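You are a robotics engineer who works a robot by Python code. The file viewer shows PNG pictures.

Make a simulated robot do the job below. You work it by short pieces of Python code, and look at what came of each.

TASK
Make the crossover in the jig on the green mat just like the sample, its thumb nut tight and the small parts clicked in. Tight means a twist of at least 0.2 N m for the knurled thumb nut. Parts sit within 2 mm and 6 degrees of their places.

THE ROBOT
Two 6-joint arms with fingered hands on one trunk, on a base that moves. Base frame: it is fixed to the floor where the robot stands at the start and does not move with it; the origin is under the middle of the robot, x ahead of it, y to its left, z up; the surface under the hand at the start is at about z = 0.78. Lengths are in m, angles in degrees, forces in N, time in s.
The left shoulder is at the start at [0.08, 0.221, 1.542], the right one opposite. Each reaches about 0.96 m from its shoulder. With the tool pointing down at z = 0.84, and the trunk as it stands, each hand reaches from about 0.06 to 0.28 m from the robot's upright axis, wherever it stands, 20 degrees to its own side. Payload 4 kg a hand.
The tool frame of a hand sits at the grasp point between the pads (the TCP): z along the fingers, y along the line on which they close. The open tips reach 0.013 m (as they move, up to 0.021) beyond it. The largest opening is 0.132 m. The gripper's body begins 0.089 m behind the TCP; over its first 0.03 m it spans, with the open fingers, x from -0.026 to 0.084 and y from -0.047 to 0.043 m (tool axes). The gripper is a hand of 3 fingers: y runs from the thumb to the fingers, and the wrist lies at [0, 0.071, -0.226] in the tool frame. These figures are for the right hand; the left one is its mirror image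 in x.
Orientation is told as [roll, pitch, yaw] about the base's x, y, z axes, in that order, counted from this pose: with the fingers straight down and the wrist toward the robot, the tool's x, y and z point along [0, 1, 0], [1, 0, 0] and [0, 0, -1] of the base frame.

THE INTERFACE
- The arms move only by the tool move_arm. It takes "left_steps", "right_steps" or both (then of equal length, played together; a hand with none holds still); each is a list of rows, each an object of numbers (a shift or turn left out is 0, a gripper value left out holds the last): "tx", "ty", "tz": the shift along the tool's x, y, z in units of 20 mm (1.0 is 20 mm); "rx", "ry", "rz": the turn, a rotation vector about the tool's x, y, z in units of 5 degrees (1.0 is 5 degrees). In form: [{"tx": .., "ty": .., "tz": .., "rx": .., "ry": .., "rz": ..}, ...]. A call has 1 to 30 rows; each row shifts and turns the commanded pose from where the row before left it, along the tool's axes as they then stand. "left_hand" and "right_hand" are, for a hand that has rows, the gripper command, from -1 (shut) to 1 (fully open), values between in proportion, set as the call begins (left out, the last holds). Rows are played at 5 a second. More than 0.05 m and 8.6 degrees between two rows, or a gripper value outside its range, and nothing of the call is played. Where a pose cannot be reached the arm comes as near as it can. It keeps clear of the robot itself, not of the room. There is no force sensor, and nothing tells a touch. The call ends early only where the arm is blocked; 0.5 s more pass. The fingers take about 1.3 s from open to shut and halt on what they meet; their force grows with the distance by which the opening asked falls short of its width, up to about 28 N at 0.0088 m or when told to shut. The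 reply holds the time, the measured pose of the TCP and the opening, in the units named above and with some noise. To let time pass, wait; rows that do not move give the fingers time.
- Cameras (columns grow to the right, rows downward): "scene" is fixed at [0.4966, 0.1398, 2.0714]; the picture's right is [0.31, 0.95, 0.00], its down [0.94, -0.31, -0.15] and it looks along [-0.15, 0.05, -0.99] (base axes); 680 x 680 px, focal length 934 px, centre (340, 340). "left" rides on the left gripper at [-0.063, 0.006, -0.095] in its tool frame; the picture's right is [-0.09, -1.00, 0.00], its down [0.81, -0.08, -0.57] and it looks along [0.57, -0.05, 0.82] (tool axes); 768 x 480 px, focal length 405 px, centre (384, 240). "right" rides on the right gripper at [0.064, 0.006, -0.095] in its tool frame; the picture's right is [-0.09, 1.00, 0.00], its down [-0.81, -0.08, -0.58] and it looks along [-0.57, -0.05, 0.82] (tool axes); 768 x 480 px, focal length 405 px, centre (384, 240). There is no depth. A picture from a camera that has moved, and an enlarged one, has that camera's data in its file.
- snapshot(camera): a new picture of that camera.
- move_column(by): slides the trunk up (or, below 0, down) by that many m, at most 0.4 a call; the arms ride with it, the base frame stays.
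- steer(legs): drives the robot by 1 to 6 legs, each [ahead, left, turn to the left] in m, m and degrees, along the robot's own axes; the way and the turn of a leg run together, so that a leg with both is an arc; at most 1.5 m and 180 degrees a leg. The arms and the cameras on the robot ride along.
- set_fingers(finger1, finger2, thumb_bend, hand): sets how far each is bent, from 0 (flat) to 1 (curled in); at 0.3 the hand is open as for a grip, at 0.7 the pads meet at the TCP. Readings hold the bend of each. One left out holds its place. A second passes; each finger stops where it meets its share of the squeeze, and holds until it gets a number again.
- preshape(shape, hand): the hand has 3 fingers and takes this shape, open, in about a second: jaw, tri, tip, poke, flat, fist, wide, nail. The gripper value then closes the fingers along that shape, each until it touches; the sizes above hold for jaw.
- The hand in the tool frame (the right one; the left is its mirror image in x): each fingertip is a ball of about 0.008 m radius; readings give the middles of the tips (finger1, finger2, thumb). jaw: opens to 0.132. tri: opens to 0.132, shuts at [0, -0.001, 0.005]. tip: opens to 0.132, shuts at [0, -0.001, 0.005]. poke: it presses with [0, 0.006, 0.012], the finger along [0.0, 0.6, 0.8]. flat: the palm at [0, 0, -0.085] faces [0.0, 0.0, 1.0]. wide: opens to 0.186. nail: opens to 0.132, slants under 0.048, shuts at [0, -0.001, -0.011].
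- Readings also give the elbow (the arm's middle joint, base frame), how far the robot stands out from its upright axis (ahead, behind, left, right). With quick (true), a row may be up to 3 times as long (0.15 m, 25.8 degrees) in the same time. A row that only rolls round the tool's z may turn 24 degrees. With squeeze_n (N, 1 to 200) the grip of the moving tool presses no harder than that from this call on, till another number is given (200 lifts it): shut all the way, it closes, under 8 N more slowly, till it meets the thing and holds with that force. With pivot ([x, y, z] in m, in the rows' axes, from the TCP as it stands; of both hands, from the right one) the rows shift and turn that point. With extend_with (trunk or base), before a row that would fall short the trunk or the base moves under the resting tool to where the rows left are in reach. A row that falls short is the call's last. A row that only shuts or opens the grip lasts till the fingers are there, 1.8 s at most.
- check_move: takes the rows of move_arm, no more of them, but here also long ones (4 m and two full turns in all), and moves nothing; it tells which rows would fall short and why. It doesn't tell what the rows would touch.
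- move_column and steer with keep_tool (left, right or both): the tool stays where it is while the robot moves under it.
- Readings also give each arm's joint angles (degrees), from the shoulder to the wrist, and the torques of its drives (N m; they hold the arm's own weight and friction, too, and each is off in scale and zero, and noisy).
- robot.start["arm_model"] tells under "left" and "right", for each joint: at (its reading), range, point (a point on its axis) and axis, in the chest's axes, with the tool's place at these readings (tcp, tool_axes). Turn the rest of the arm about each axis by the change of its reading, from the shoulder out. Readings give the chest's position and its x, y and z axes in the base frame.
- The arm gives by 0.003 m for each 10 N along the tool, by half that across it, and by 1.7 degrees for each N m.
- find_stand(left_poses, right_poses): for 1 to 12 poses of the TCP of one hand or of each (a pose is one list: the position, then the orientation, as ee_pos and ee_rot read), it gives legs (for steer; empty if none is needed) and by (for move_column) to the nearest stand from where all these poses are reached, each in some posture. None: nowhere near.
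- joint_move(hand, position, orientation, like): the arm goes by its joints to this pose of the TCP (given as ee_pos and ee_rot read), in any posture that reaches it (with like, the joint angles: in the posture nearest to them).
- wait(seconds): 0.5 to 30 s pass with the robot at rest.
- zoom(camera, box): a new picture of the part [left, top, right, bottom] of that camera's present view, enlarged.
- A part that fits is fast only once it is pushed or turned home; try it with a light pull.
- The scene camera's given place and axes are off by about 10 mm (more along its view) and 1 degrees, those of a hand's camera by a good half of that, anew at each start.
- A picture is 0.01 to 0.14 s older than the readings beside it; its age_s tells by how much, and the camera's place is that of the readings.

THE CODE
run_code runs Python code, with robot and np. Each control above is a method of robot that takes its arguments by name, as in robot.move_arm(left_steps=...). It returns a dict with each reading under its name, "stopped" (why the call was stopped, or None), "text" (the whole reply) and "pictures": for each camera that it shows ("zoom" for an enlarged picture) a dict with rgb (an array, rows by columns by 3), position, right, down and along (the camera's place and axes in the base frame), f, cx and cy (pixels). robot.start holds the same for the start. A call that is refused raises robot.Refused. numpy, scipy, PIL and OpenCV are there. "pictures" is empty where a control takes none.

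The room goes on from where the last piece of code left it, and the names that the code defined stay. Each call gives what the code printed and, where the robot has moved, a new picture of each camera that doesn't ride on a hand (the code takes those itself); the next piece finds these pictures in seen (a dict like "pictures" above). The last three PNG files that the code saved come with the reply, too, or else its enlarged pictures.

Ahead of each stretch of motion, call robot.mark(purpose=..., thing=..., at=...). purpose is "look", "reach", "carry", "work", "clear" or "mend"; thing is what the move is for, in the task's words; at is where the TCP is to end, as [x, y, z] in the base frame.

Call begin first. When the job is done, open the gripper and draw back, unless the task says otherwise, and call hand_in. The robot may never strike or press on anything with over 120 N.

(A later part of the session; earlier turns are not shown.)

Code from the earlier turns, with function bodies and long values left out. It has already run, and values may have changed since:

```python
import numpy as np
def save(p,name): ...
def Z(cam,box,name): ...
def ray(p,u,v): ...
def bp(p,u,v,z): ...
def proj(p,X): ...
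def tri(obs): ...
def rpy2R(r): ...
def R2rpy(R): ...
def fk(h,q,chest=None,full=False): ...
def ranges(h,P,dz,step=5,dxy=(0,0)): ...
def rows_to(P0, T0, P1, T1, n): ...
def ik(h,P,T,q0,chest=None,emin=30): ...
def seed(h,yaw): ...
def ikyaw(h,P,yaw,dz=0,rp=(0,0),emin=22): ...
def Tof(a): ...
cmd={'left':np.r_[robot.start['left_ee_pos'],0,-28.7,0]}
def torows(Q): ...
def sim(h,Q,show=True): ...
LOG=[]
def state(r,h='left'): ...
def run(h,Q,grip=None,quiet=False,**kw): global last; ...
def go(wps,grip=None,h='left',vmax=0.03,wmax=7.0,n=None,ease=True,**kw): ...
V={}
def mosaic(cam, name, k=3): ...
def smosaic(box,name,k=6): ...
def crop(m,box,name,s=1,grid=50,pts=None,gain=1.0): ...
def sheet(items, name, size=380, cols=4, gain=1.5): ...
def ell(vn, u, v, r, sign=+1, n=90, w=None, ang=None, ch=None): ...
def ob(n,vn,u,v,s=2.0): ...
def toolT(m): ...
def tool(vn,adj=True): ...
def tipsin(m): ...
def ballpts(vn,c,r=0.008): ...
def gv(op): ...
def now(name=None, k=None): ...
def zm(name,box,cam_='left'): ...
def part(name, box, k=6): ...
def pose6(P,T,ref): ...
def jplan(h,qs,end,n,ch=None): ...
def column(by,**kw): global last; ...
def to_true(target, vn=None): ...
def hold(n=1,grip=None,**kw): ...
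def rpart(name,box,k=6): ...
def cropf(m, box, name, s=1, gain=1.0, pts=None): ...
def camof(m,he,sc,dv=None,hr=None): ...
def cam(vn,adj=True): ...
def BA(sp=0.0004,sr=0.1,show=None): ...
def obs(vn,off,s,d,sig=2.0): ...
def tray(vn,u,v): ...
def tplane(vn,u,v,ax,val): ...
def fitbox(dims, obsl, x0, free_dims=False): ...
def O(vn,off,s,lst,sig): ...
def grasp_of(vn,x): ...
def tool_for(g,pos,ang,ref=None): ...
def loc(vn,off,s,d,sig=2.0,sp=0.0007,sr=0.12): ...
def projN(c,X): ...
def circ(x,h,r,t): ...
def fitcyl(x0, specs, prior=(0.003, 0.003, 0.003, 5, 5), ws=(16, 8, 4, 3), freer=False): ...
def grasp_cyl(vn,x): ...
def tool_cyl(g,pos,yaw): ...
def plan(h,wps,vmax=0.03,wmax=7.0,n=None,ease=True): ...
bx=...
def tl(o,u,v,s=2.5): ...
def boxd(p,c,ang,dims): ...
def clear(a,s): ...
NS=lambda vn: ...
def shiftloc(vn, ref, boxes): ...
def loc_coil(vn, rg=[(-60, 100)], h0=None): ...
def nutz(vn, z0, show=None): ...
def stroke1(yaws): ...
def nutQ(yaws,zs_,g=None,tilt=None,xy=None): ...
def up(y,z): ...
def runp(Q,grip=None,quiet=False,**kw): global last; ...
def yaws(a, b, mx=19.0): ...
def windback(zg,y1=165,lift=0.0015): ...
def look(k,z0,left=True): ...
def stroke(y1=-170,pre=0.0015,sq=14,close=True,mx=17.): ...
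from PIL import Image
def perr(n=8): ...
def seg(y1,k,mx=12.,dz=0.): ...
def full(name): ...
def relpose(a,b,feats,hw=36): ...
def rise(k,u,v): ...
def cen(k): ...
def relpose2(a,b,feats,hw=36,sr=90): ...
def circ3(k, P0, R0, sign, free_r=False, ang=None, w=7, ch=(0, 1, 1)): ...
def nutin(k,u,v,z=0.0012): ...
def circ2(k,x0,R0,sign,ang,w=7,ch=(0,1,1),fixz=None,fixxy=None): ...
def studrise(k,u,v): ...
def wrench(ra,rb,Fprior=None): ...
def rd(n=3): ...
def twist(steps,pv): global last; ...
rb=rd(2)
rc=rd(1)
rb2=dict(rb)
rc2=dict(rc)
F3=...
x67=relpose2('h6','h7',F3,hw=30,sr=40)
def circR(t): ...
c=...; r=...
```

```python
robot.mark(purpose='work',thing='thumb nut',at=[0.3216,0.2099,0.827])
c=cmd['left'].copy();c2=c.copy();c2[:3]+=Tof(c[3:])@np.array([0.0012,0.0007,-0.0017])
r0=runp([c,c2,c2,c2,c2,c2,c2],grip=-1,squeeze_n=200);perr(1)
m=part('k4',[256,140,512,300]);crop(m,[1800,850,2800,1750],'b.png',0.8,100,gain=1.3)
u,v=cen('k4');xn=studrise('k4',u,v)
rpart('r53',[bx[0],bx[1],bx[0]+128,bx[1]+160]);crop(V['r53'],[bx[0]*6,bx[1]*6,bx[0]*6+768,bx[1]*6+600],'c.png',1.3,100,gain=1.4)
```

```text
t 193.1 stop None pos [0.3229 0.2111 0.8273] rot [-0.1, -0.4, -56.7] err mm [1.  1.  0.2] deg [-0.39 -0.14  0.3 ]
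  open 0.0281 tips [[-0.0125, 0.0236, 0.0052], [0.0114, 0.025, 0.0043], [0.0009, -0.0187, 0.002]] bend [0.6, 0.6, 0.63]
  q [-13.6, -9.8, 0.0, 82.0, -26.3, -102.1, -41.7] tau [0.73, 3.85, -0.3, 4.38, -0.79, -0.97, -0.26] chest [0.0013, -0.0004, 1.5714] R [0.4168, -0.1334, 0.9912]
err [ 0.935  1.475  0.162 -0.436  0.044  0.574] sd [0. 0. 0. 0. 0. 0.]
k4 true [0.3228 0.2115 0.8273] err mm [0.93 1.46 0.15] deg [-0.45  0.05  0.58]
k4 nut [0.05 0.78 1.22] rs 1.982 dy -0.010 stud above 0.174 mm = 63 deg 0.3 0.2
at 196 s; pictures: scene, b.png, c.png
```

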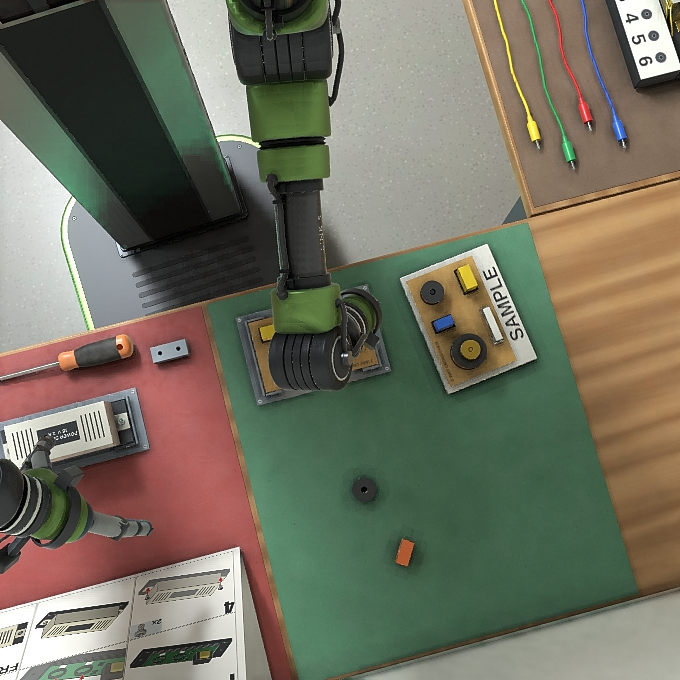

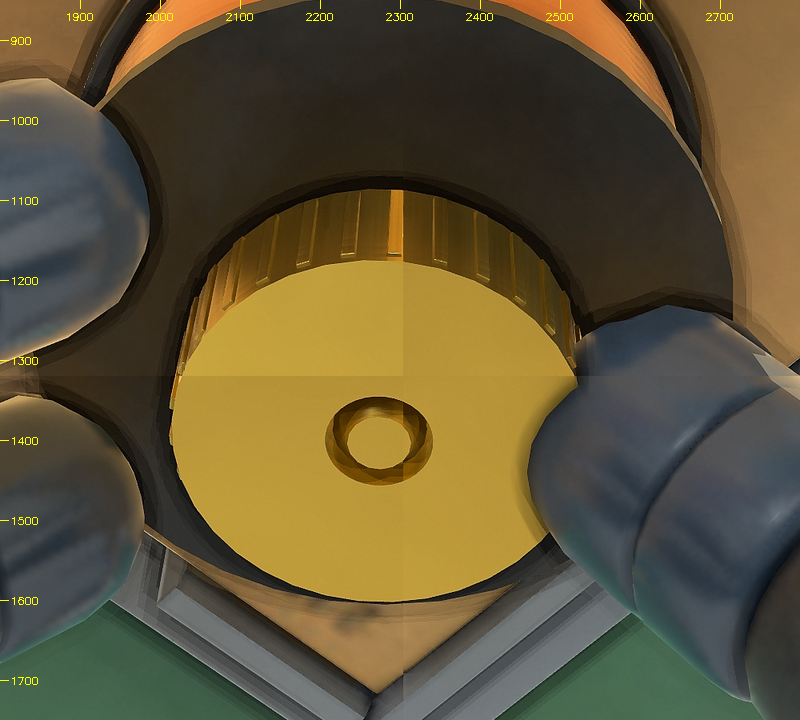

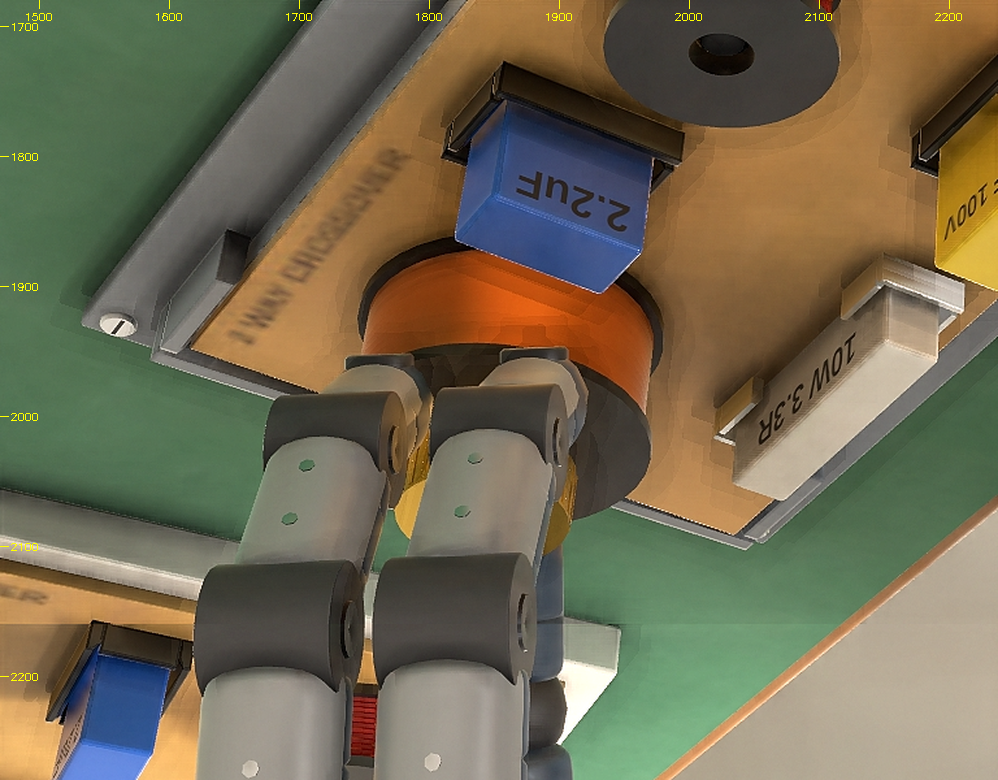

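```python
rpart('r54',[bx[0],bx[1],bx[0]+128,bx[1]+160])
crop(V['r54'],[1700,1880,2020,2080],'a.png',3.5,50,gain=1.5)
crop(V['r47'],[1700,1880,2020,2080],'b.png',3.5,50,gain=1.5)
crop(V['r49'],[1700,1920,2020,2120],'c.png',3.5,50,gain=1.5)
```

```text
at 198 s; pictures: a.png, b.png, c.png
```

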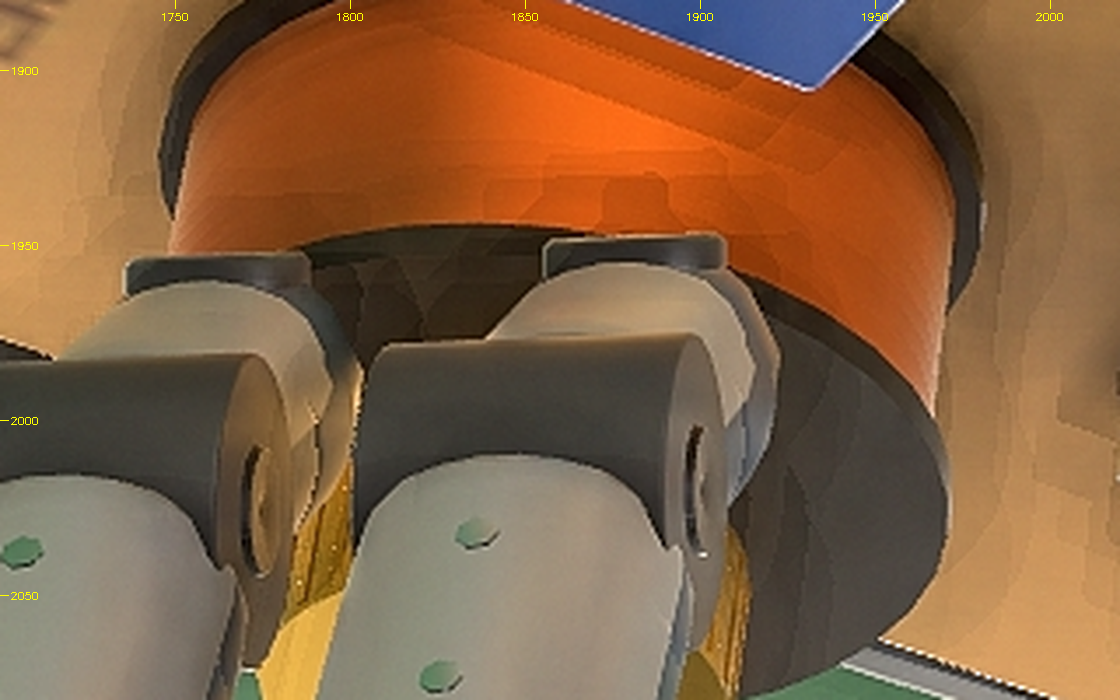

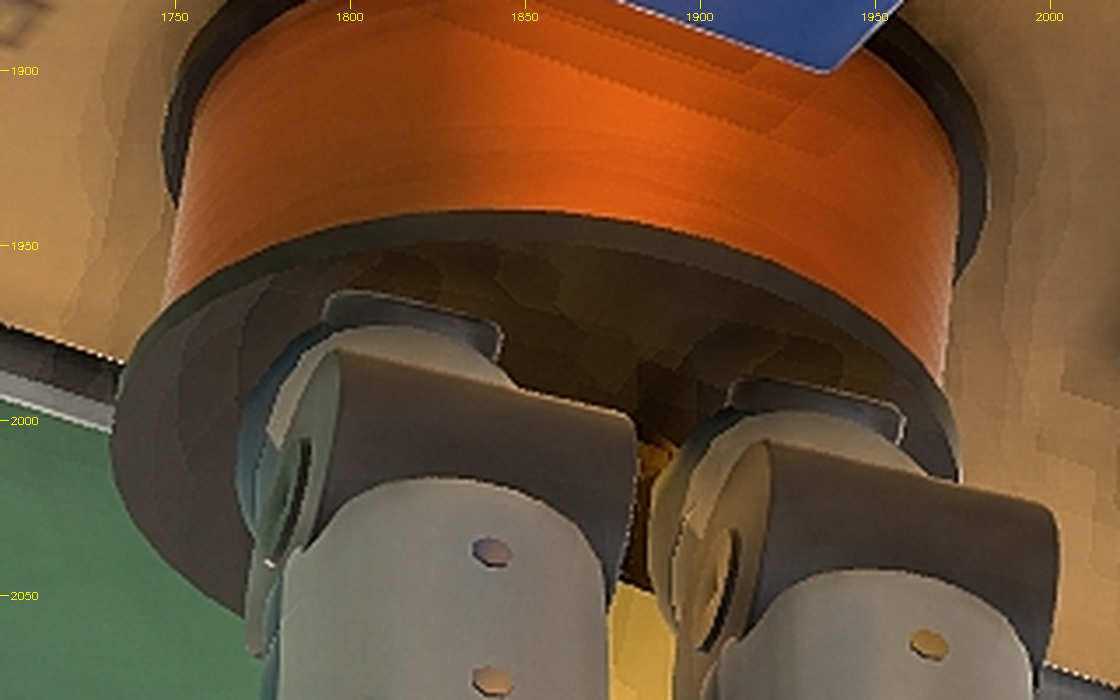

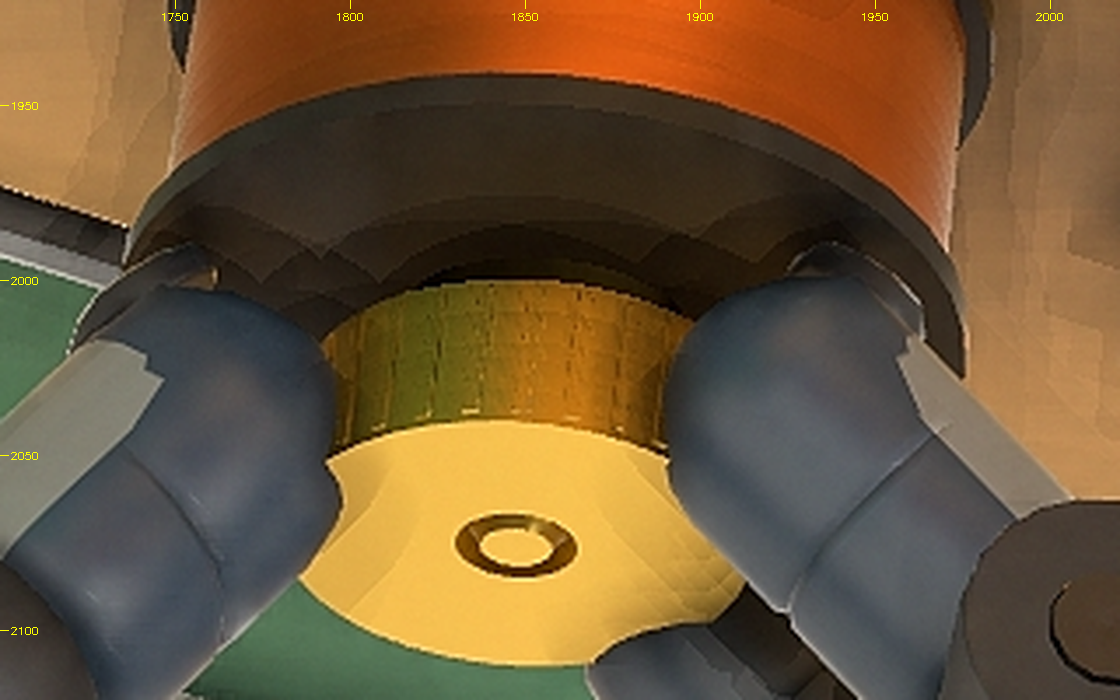

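```python
robot.mark(purpose='mend',thing='thumb nut',at=[0.3216,0.2099,0.8285])
c=cmd['left'].copy();c2=c.copy();c2[2]+=0.0008
r=runp([c,c],grip=gv(0.036),quiet=True)
r=runp([c,c2]);perr(1)
m=part('k5',[256,140,512,300]);crop(m,[1800,850,2800,1750],'b.png',0.8,100,gain=1.3)
u,v=cen('k5');xn=studrise('k5',u,v)
rpart('r55',[bx[0],bx[1],bx[0]+128,bx[1]+160]);crop(V['r55'],[bx[0]*6,bx[1]*6,bx[0]*6+768,bx[1]*6+600],'c.png',1.3,100,gain=1.4)
```

```text
t 200.1 stop None pos [0.3206 0.2104 0.8275] rot [-0.1, 0.1, -56.6] err mm [-1.3  0.3 -0.4] deg [0.03 0.14 0.4 ]
  open 0.0355 tips [[-0.0125, 0.0257, 0.0048], [0.0125, 0.0267, 0.006], [0.0002, -0.027, 0.0042]] bend [0.59, 0.59, 0.59]
  q [-13.9, -9.6, 0.0, 81.7, -26.5, -102.4, -41.5] tau [0.34, 4.06, -0.1, 4.8, -0.44, -0.79, -0.09] chest [0.0014, -0.0006, 1.5714] R [0.4168, -0.1335, 0.9912]
err [ 0.545  1.283  1.974 -0.029  0.237  0.386] sd [0. 0. 0. 0. 0. 0.]
k5 true [0.3224 0.2113 0.8299] err mm [0.54 1.28 1.97] deg [-0.03  0.24  0.39]
k5 nut [-0.07  0.64  1.14] rs 1.980 dy -0.004 stud above 0.078 mm = 28 deg 0.1 0.18
at 200 s; pictures: scene, b.png, c.png
```

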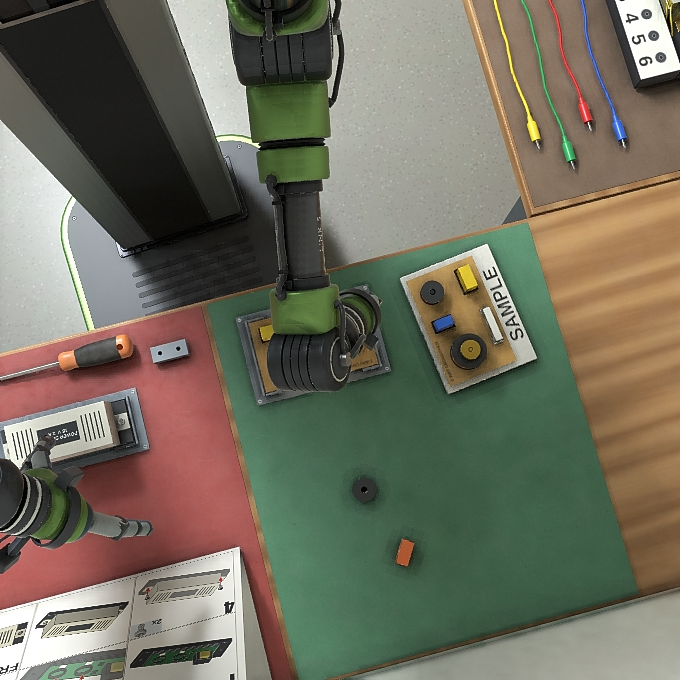

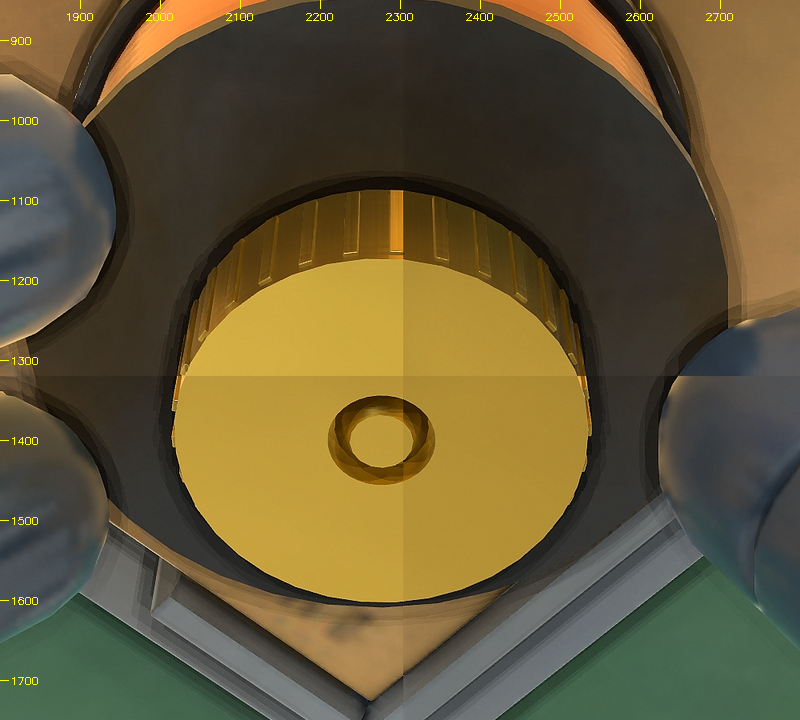

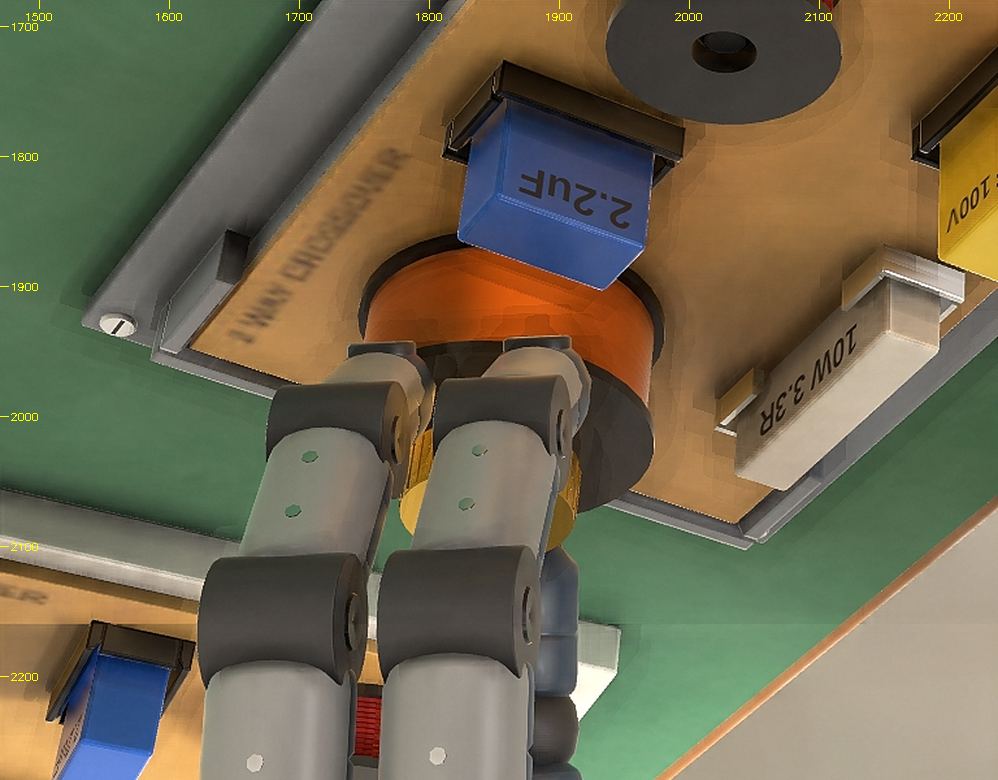

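```python
c=cmd['left'].copy();c2=c.copy();c2[:3]+=Tof(c[3:])@np.array([0.0003,-0.0003,-0.0011])
r=runp([c,c2]);perr(1)
m=part('k6',[256,140,512,300]);u,v=cen('k6');xn=studrise('k6',u,v)
if 1.65e-3<xn[2]<2.8e-3:
    robot.mark(purpose='work',thing='thumb nut',at=[0.3216,0.2099,0.828])
    r0=runp([c2,c2],grip=-1,squeeze_n=200);perr(1)
    m=part('k7',[256,140,512,300]);u,v=cen('k7');xn=studrise('k7',u,v)
crop(m,[1800,850,2800,1750],'b.png',0.8,100,gain=1.3)
rpart('r56',[bx[0],bx[1],bx[0]+128,bx[1]+160]);crop(V['r56'],[bx[0]*6,bx[1]*6,bx[0]*6+768,bx[1]*6+600],'c.png',1.3,100,gain=1.4)
```

```text
t 200.6 stop None pos [0.3219 0.2107 0.8303] rot [-0.1, 0.2, -56.6] err mm [-0.1  0.2  1.3] deg [0.11 0.19 0.4 ]
  open 0.0357 tips [[-0.0125, 0.0257, 0.0048], [0.0125, 0.0267, 0.006], [0.0002, -0.027, 0.0042]] bend [0.59, 0.59, 0.59]
  q [-13.9, -9.7, 0.0, 82.1, -26.5, -102.7, -41.6] tau [1.16, 3.97, -0.64, 4.79, -0.63, -0.79, -0.25] chest [0.0013, -0.0006, 1.5714] R [0.4168, -0.1335, 0.9912]
err [-1.355  0.434  1.364 -0.134  0.164  0.431] sd [0. 0. 0. 0. 0. 0.]
k6 true [0.3206 0.2109 0.8304] err mm [-1.35  0.43  1.36] deg [-0.13  0.16  0.43]
k6 nut [0.18 0.47 2.89] rs 1.982 dy -0.005 stud above 0.081 mm = 29 deg 0.1 0.19
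at 201 s; pictures: scene, b.png, c.png
```

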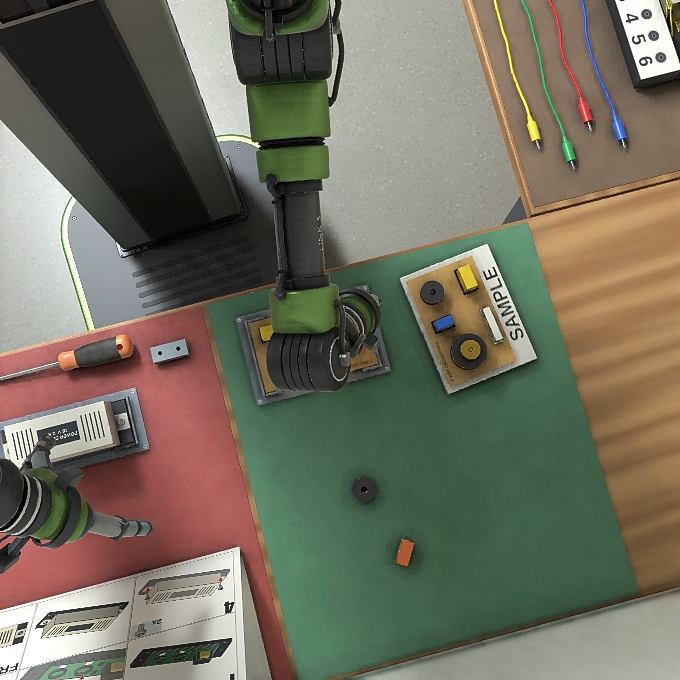

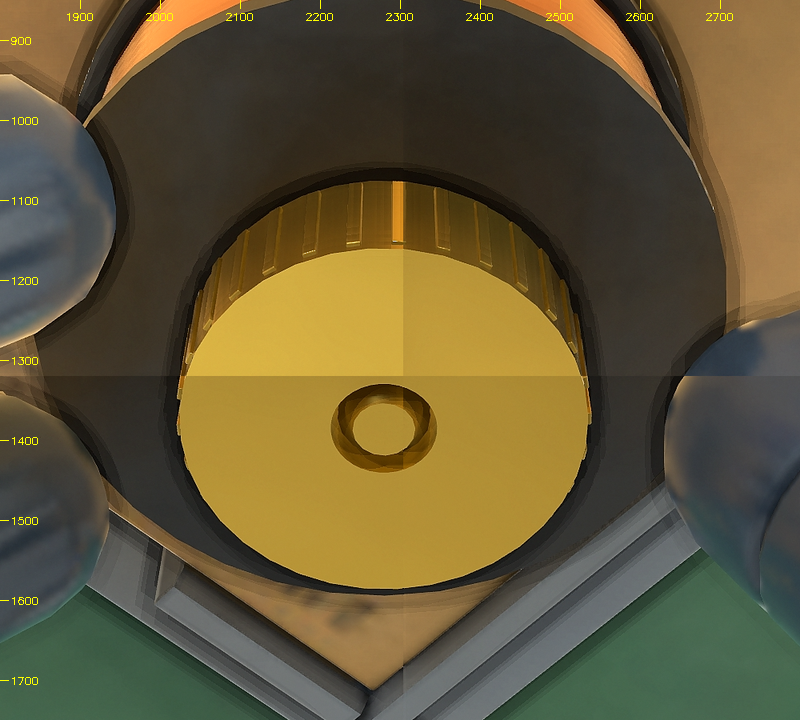

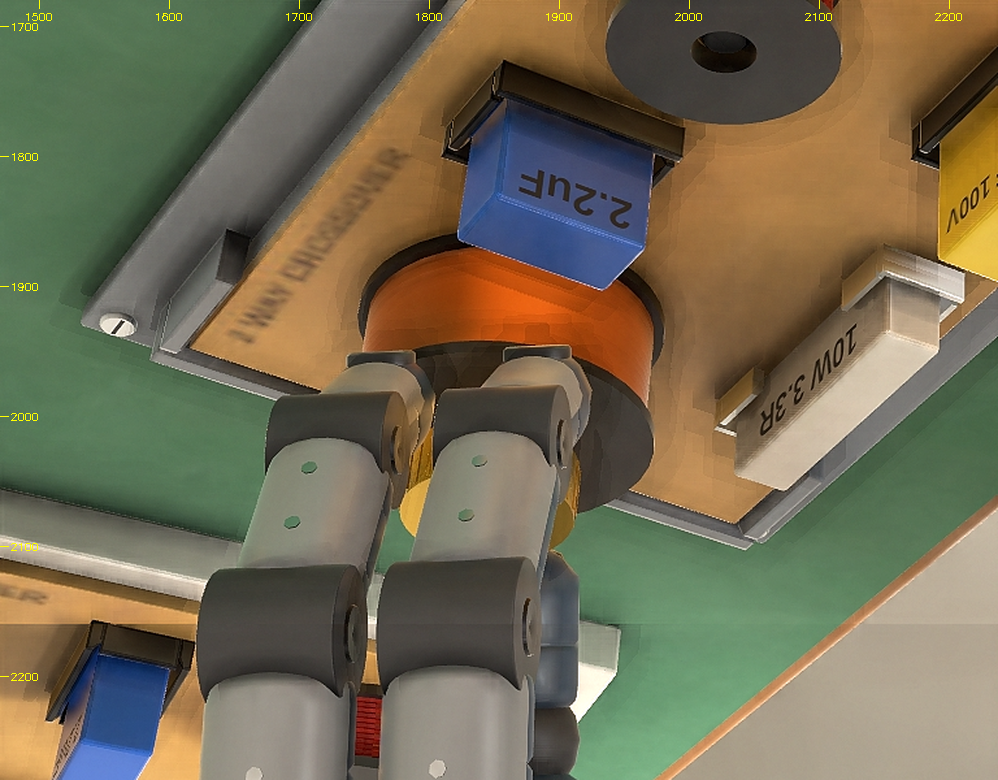

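```python
robot.mark(purpose='work',thing='thumb nut',at=[0.3216,0.2099,0.828])
c=cmd['left'].copy();c2=c.copy();c2[:3]+=Tof(c[3:])@np.array([0.0002,-0.0003,0.0010])
r0=runp([c]+[c2]*6,grip=-1,squeeze_n=200);perr(1)
m=part('k7',[256,140,512,300]);u,v=cen('k7');xn=studrise('k7',u,v)
crop(m,[1800,850,2800,1750],'b.png',0.8,100,gain=1.3)
rpart('r57',[bx[0],bx[1],bx[0]+128,bx[1]+160]);crop(V['r57'],[bx[0]*6,bx[1]*6,bx[0]*6+768,bx[1]*6+600],'c.png',1.3,100,gain=1.4)
```

```text
t 202.4 stop None pos [0.3202 0.2104 0.8285] rot [-0.1, 0.1, -56.6] err mm [-1.8 -0.4  0.5] deg [0.03 0.14 0.4 ]
  open 0.0182 tips [[-0.0121, 0.0157, 0.0051], [0.0126, 0.015, 0.0047], [0.0001, -0.0171, 0.0034]] bend [0.66, 0.66, 0.64]
  q [-13.8, -9.7, 0.0, 81.9, -26.5, -102.4, -41.6] tau [1.14, 6.15, -0.1, 5.57, -0.88, -0.96, -0.15] chest [0.0014, -0.0004, 1.5714] R [0.4168, -0.1334, 0.9912]
err [-1.12   1.58   0.779 -0.166  0.353  0.502] sd [0. 0. 0. 0. 0. 0.]
k7 true [0.321  0.2125 0.829 ] err mm [-0.94  1.69  0.97] deg [-0.16  0.36  0.5 ]
k7 nut [0.35 1.35 1.98] rs 1.983 dy -0.010 stud above 0.200 mm = 72 deg 0.1 0.18
at 203 s; pictures: scene, b.png, c.png
```

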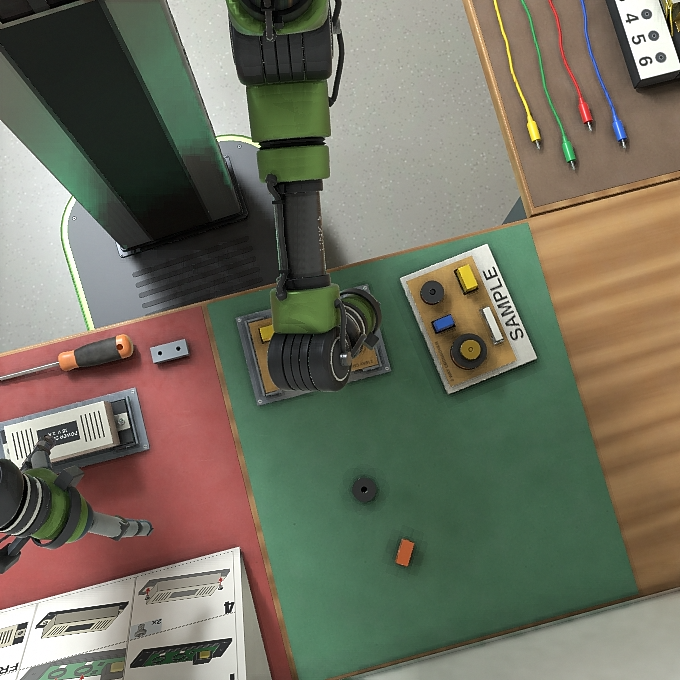

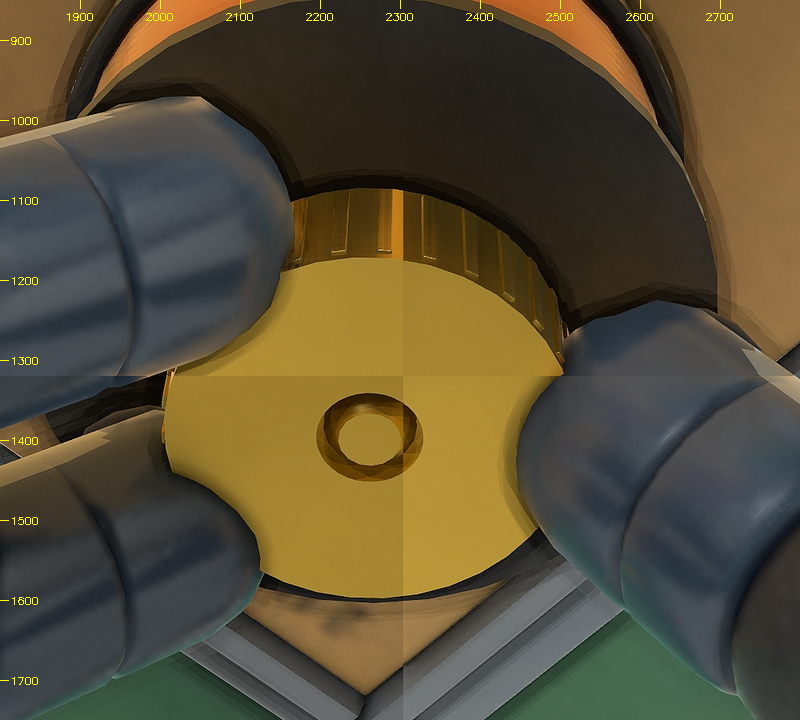

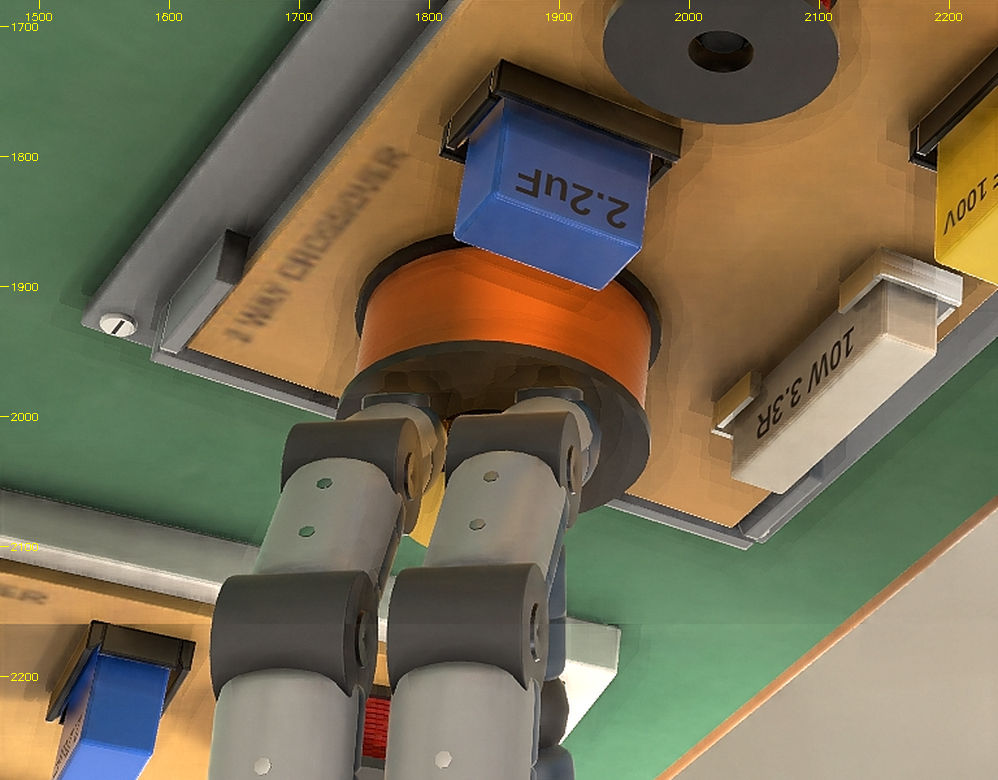

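```python
cN=cmd['left'].copy()
Q=[cN]+[cN+np.r_[0,0,-d,0,0,0] for d in (0.0025,0.005,0.007,0.008)]
r1=runp(Q);perr(1)
m=part('k8',[256,140,512,300]);u,v=cen('k8');xn=studrise('k8',u,v)
crop(m,[1800,850,2800,1750],'b.png',0.8,100,gain=1.3)
rpart('r58',[bx[0],bx[1],bx[0]+128,bx[1]+160]);crop(V['r58'],[bx[0]*6,bx[1]*6,bx[0]*6+768,bx[1]*6+600],'c.png',1.3,100,gain=1.4)
wrench(r1,r0)
```

```text
t 203.6 stop None pos [0.3203 0.2109 0.8267] rot [0.0, -0.1, -56.6] err mm [-1.7  0.1  6.7] deg [-0.08 -0.05  0.4 ]
  open 0.0188 tips [[-0.0121, 0.0155, 0.0032], [0.0118, 0.0139, 0.004], [0.0001, -0.0171, 0.0034]] bend [0.66, 0.66, 0.64]
  q [-13.7, -9.6, 0.0, 81.4, -26.5, -101.9, -41.4] tau [0.35, 3.27, -0.29, 0.95, -0.13, 1.12, 0.14] chest [0.0004, -0.0008, 1.572] R [0.4156, -0.1327, 0.9914]
err [-1.338  0.792  6.599 -0.166 -0.015  0.396] sd [0. 0. 0. 0. 0. 0.]
k8 true [0.3206 0.2116 0.8266] err mm [-1.34  0.79  6.6 ] deg [-0.17 -0.02  0.4 ]
k8 nut [0.25 0.96 0.73] rs 1.981 dy -0.010 stud above 0.179 mm = 65 deg 0.1 0.18
dt [-0.79 -2.88 -0.19 -4.62  0.75  2.08  0.29] w(tool) [ -3.06  -2.44 -23.16  -0.01  -0.03  -0.04] sd [0.76 0.76 1.72 0.08 0.08 0.11] res [ 1.5  0.4  0.   0.4  0.1 -0.3 -0.2 -0.3]
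at 204 s; pictures: scene, b.png, c.png
```

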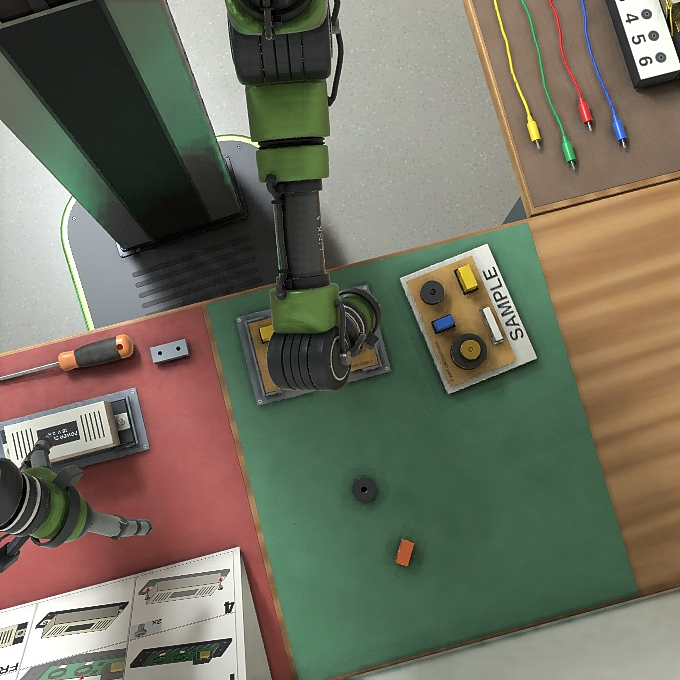

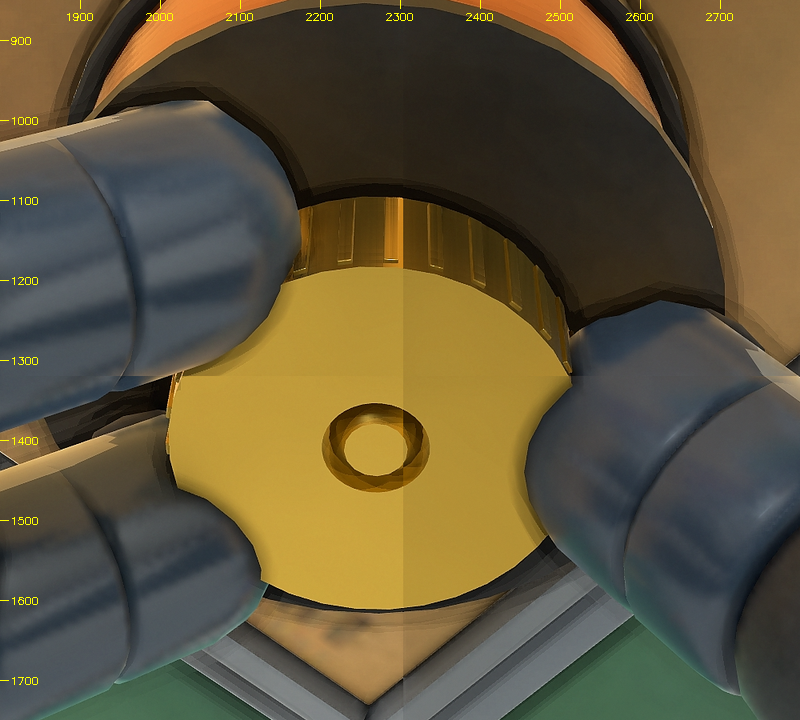

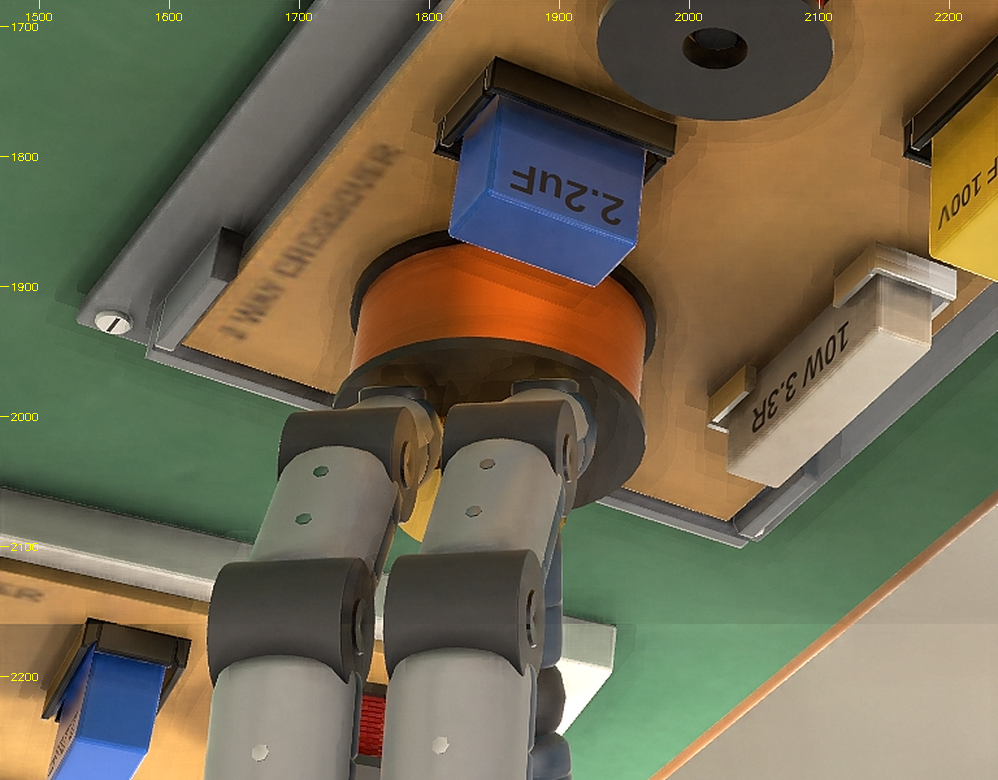

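```python
crop(V['r57'],[1710,1900,2000,2060],'a.png',4,50,gain=1.8)
crop(V['r58'],[1710,1900,2000,2060],'b.png',4,50,gain=1.8)
A_=np.hstack([V[k]['rgb'][900:1700,1850:2750] for k in('k7','k8')]);Image.fromarray(np.clip(A_*1.5,0,255).astype(np.uint8)).save('c.png')
```

```text
at 204 s; pictures: a.png, b.png, c.png
```

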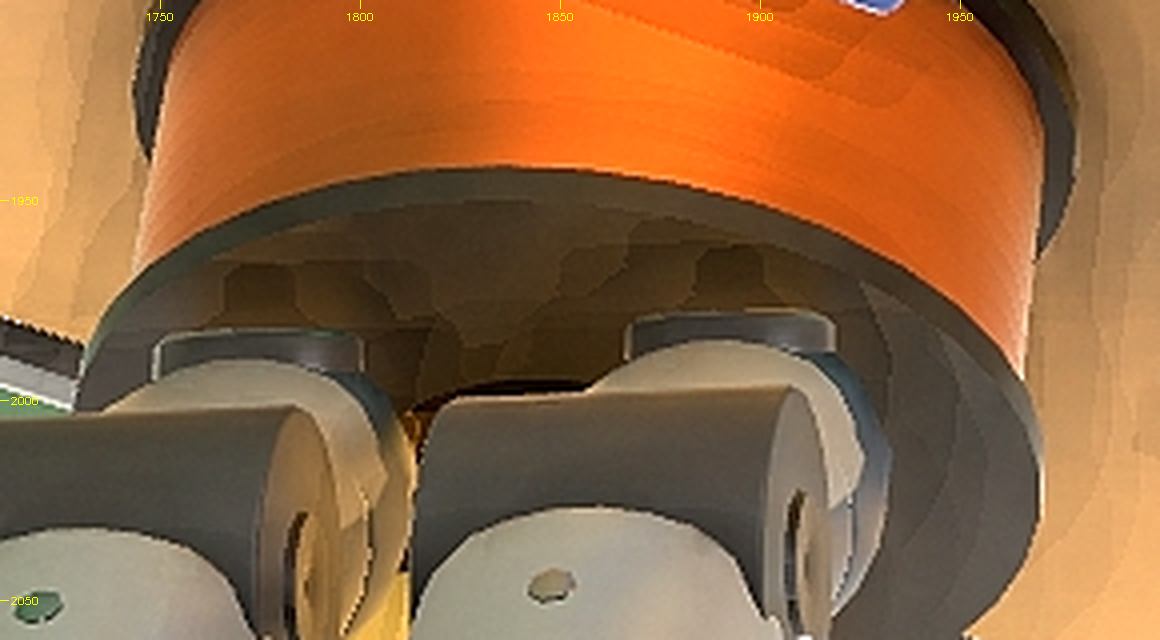

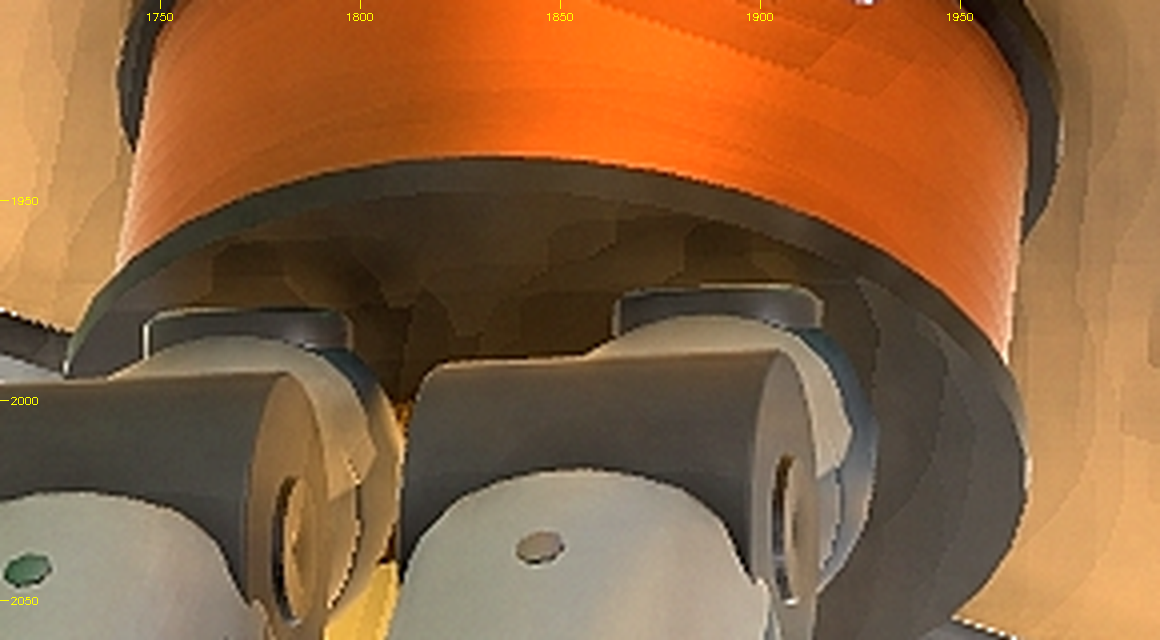

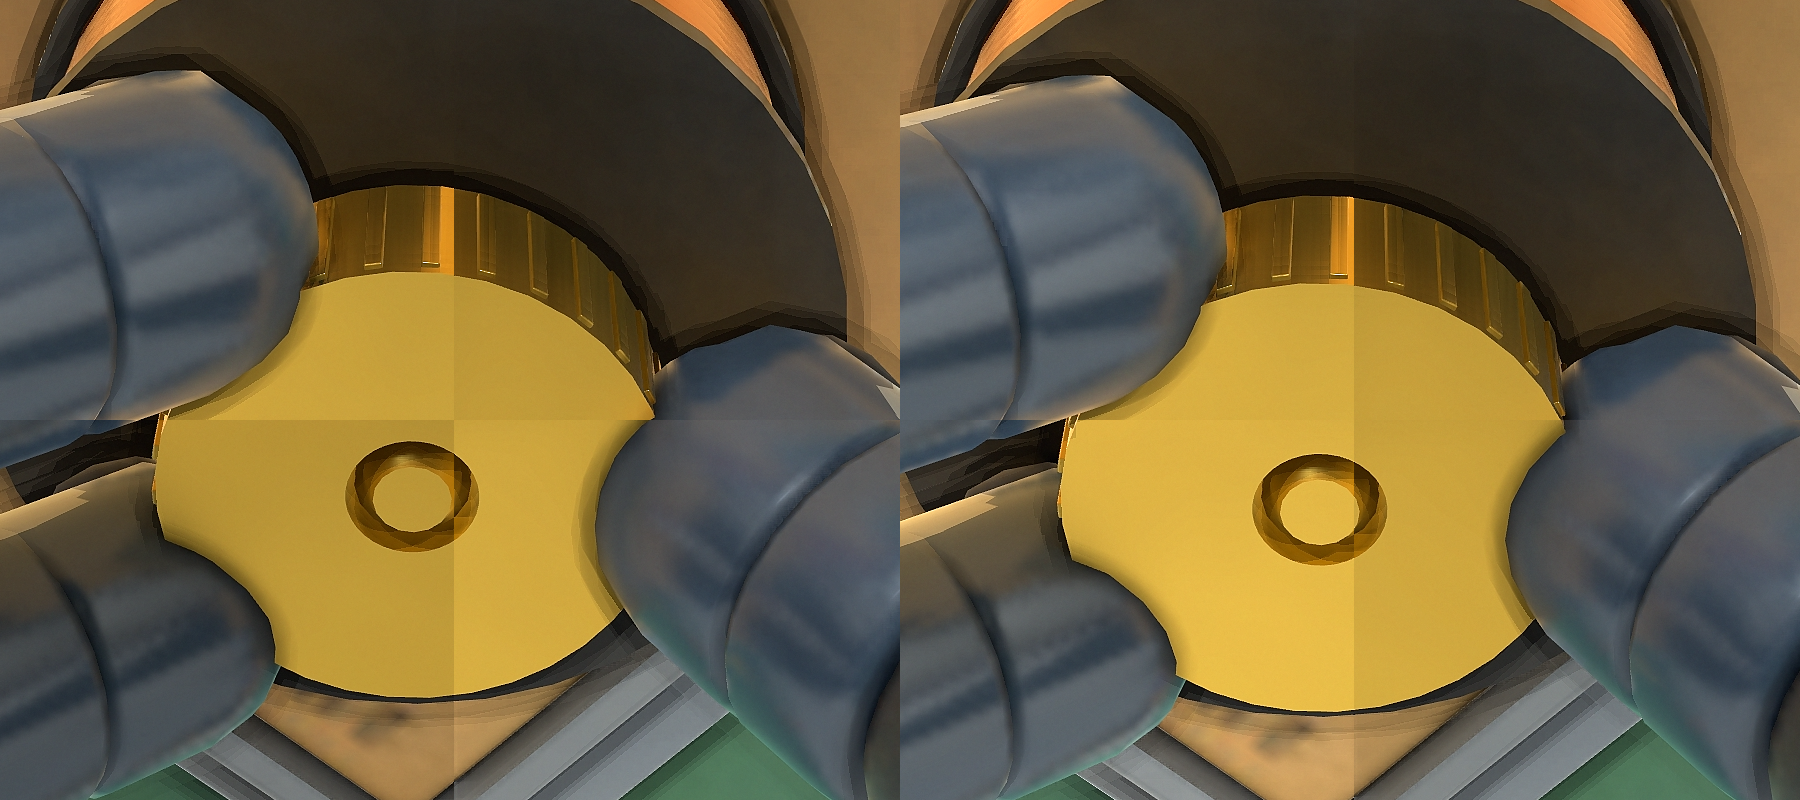

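```python
r2=robot.wait(seconds=1.0);state(r2)
m=part('k9',[256,140,512,300]);u,v=cen('k9');xn=studrise('k9',u,v);print(cen('k7'),cen('k8'),(u,v))
rpart('r59',[bx[0],bx[1],bx[0]+128,bx[1]+160]);crop(V['r59'],[1710,1900,2000,2060],'b.png',4,50,gain=1.8)
wrench(r2,LOG[-3][1])
```

```text
t 204.6 stop None pos [0.3204 0.2109 0.8266] rot [0.0, -0.1, -56.6] err mm [-1.6  0.1  6.6] deg [-0.08 -0.05  0.4 ]
  open 0.0188 tips [[-0.0121, 0.0155, 0.0032], [0.0118, 0.0139, 0.004], [0.0001, -0.0171, 0.0034]] bend [0.66, 0.67, 0.64]
  q [-13.7, -9.6, 0.0, 81.4, -26.5, -102.0, -41.4] tau [0.64, 2.82, -0.35, 1.78, -0.1, 1.08, 0.11] chest [0.0003, -0.0009, 1.5718] R [0.4155, -0.1327, 0.9915]
k9 true [0.3207 0.2116 0.8265] err mm [-1.26  0.73  6.5 ] deg [-0.14  0.    0.39]
k9 nut [0.26 0.91 0.71] rs 1.983 dy -0.011 stud above 0.172 mm = 62 deg 0.1 0.18
(2262, 1397) (2270, 1410) (2271, 1410)
dt [-0.52 -1.15  0.29 -3.01  0.53  1.87  0.36] w(tool) [ -3.42  -2.75 -17.64  -0.01  -0.02   0.03] sd [0.76 0.76 1.72 0.08 0.08 0.11] res [ 1.1  0.3  0.   0.3  0.1 -0.2 -0.1 -0.2]
at 205 s; pictures: scene, b.png
```

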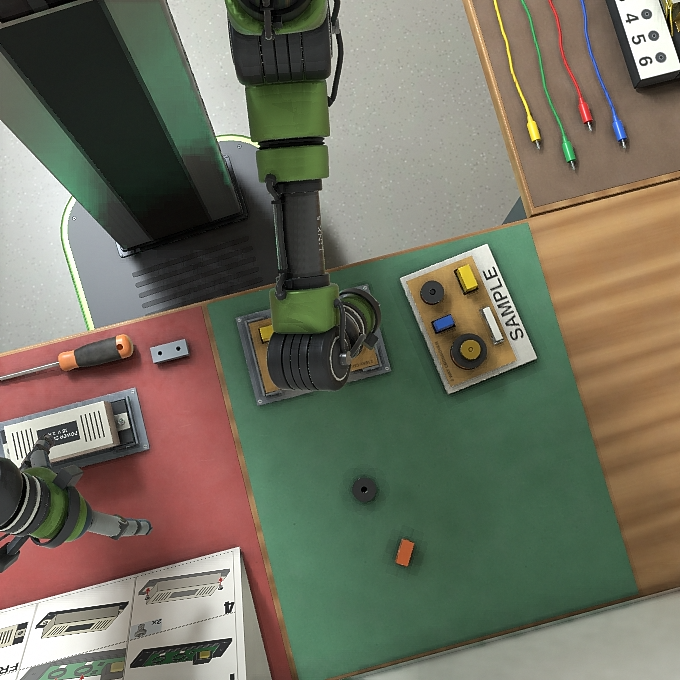

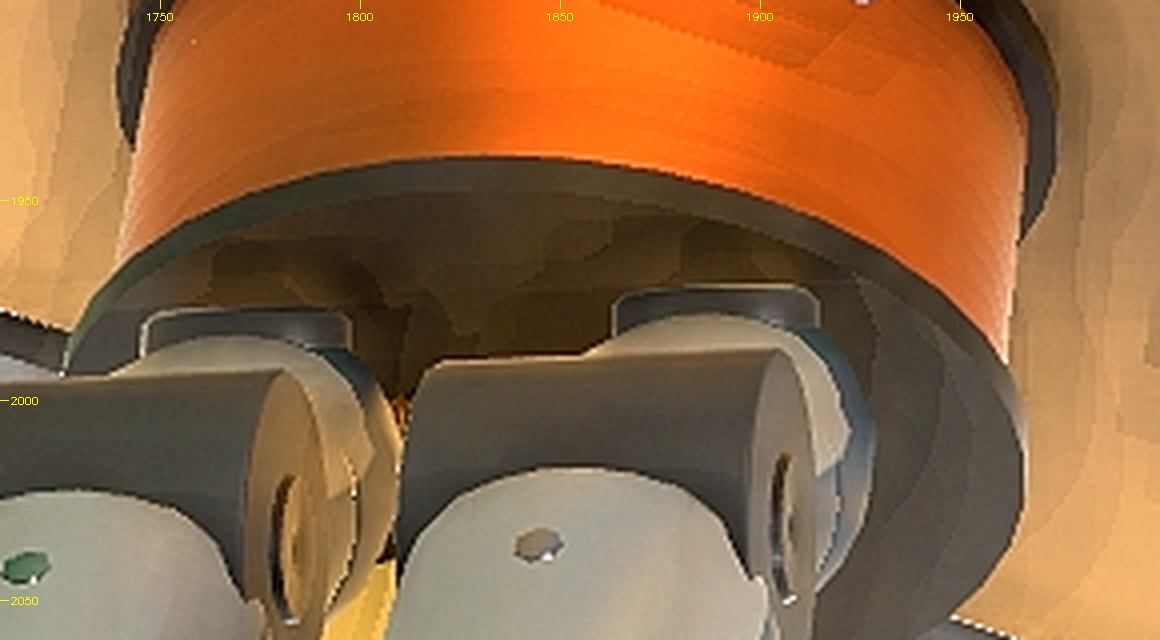

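```python
c=cmd['left'].copy()
r3=runp([c]+[cN+np.r_[0,0,-d,0,0,0] for d in (0.005,0.0025,0.0012)]);perr(1)
m=part('k10',[256,140,512,300]);u,v=cen('k10');xn=studrise('k10',u,v);print((u,v))
rpart('r60',[bx[0],bx[1],bx[0]+128,bx[1]+160]);crop(V['r60'],[1710,1900,2000,2060],'b.png',4,50,gain=1.8)
crop(m,[1800,850,2800,1750],'a.png',0.8,100,gain=1.3)
wrench(r2,r3)
```

```text
t 205.4 stop None pos [0.3214 0.2102 0.828 ] rot [-0.2, 0.0, -56.6] err mm [-0.6 -0.6  1.2] deg [-0.11  0.17  0.4 ]
  open 0.0188 tips [[-0.0125, 0.0151, 0.0056], [0.0117, 0.0145, 0.0053], [0.0001, -0.0171, 0.0034]] bend [0.66, 0.66, 0.64]
  q [-13.8, -9.7, 0.0, 81.8, -26.5, -102.4, -41.6] tau [0.37, 6.71, -0.1, 5.44, -1.12, -0.47, 0.03] chest [0.0014, 0.0008, 1.5708] R [0.4178, -0.1329, 0.9916]
err [ 0.281  1.545  2.874 -0.105  0.177  0.342] sd [0. 0. 0. 0. 0. 0.]
k10 true [0.3223 0.2124 0.8297] err mm [0.28 1.55 2.87] deg [-0.1   0.18  0.34]
k10 nut [0.19 1.08 1.41] rs 1.984 dy -0.013 stud above 0.197 mm = 71 deg 0.1 0.19
(2268, 1401)
dt [ 0.27 -3.89 -0.25 -3.66  1.02  1.55  0.08] w(tool) [ -1.02  -1.66 -19.25   0.02   0.01   0.  ] sd [0.76 0.76 1.72 0.08 0.08 0.11] res [-1.   1.  -1.1 -0.3 -0.5  0.2  0.3  0.1]
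at 205 s; pictures: scene, b.png, a.png
```

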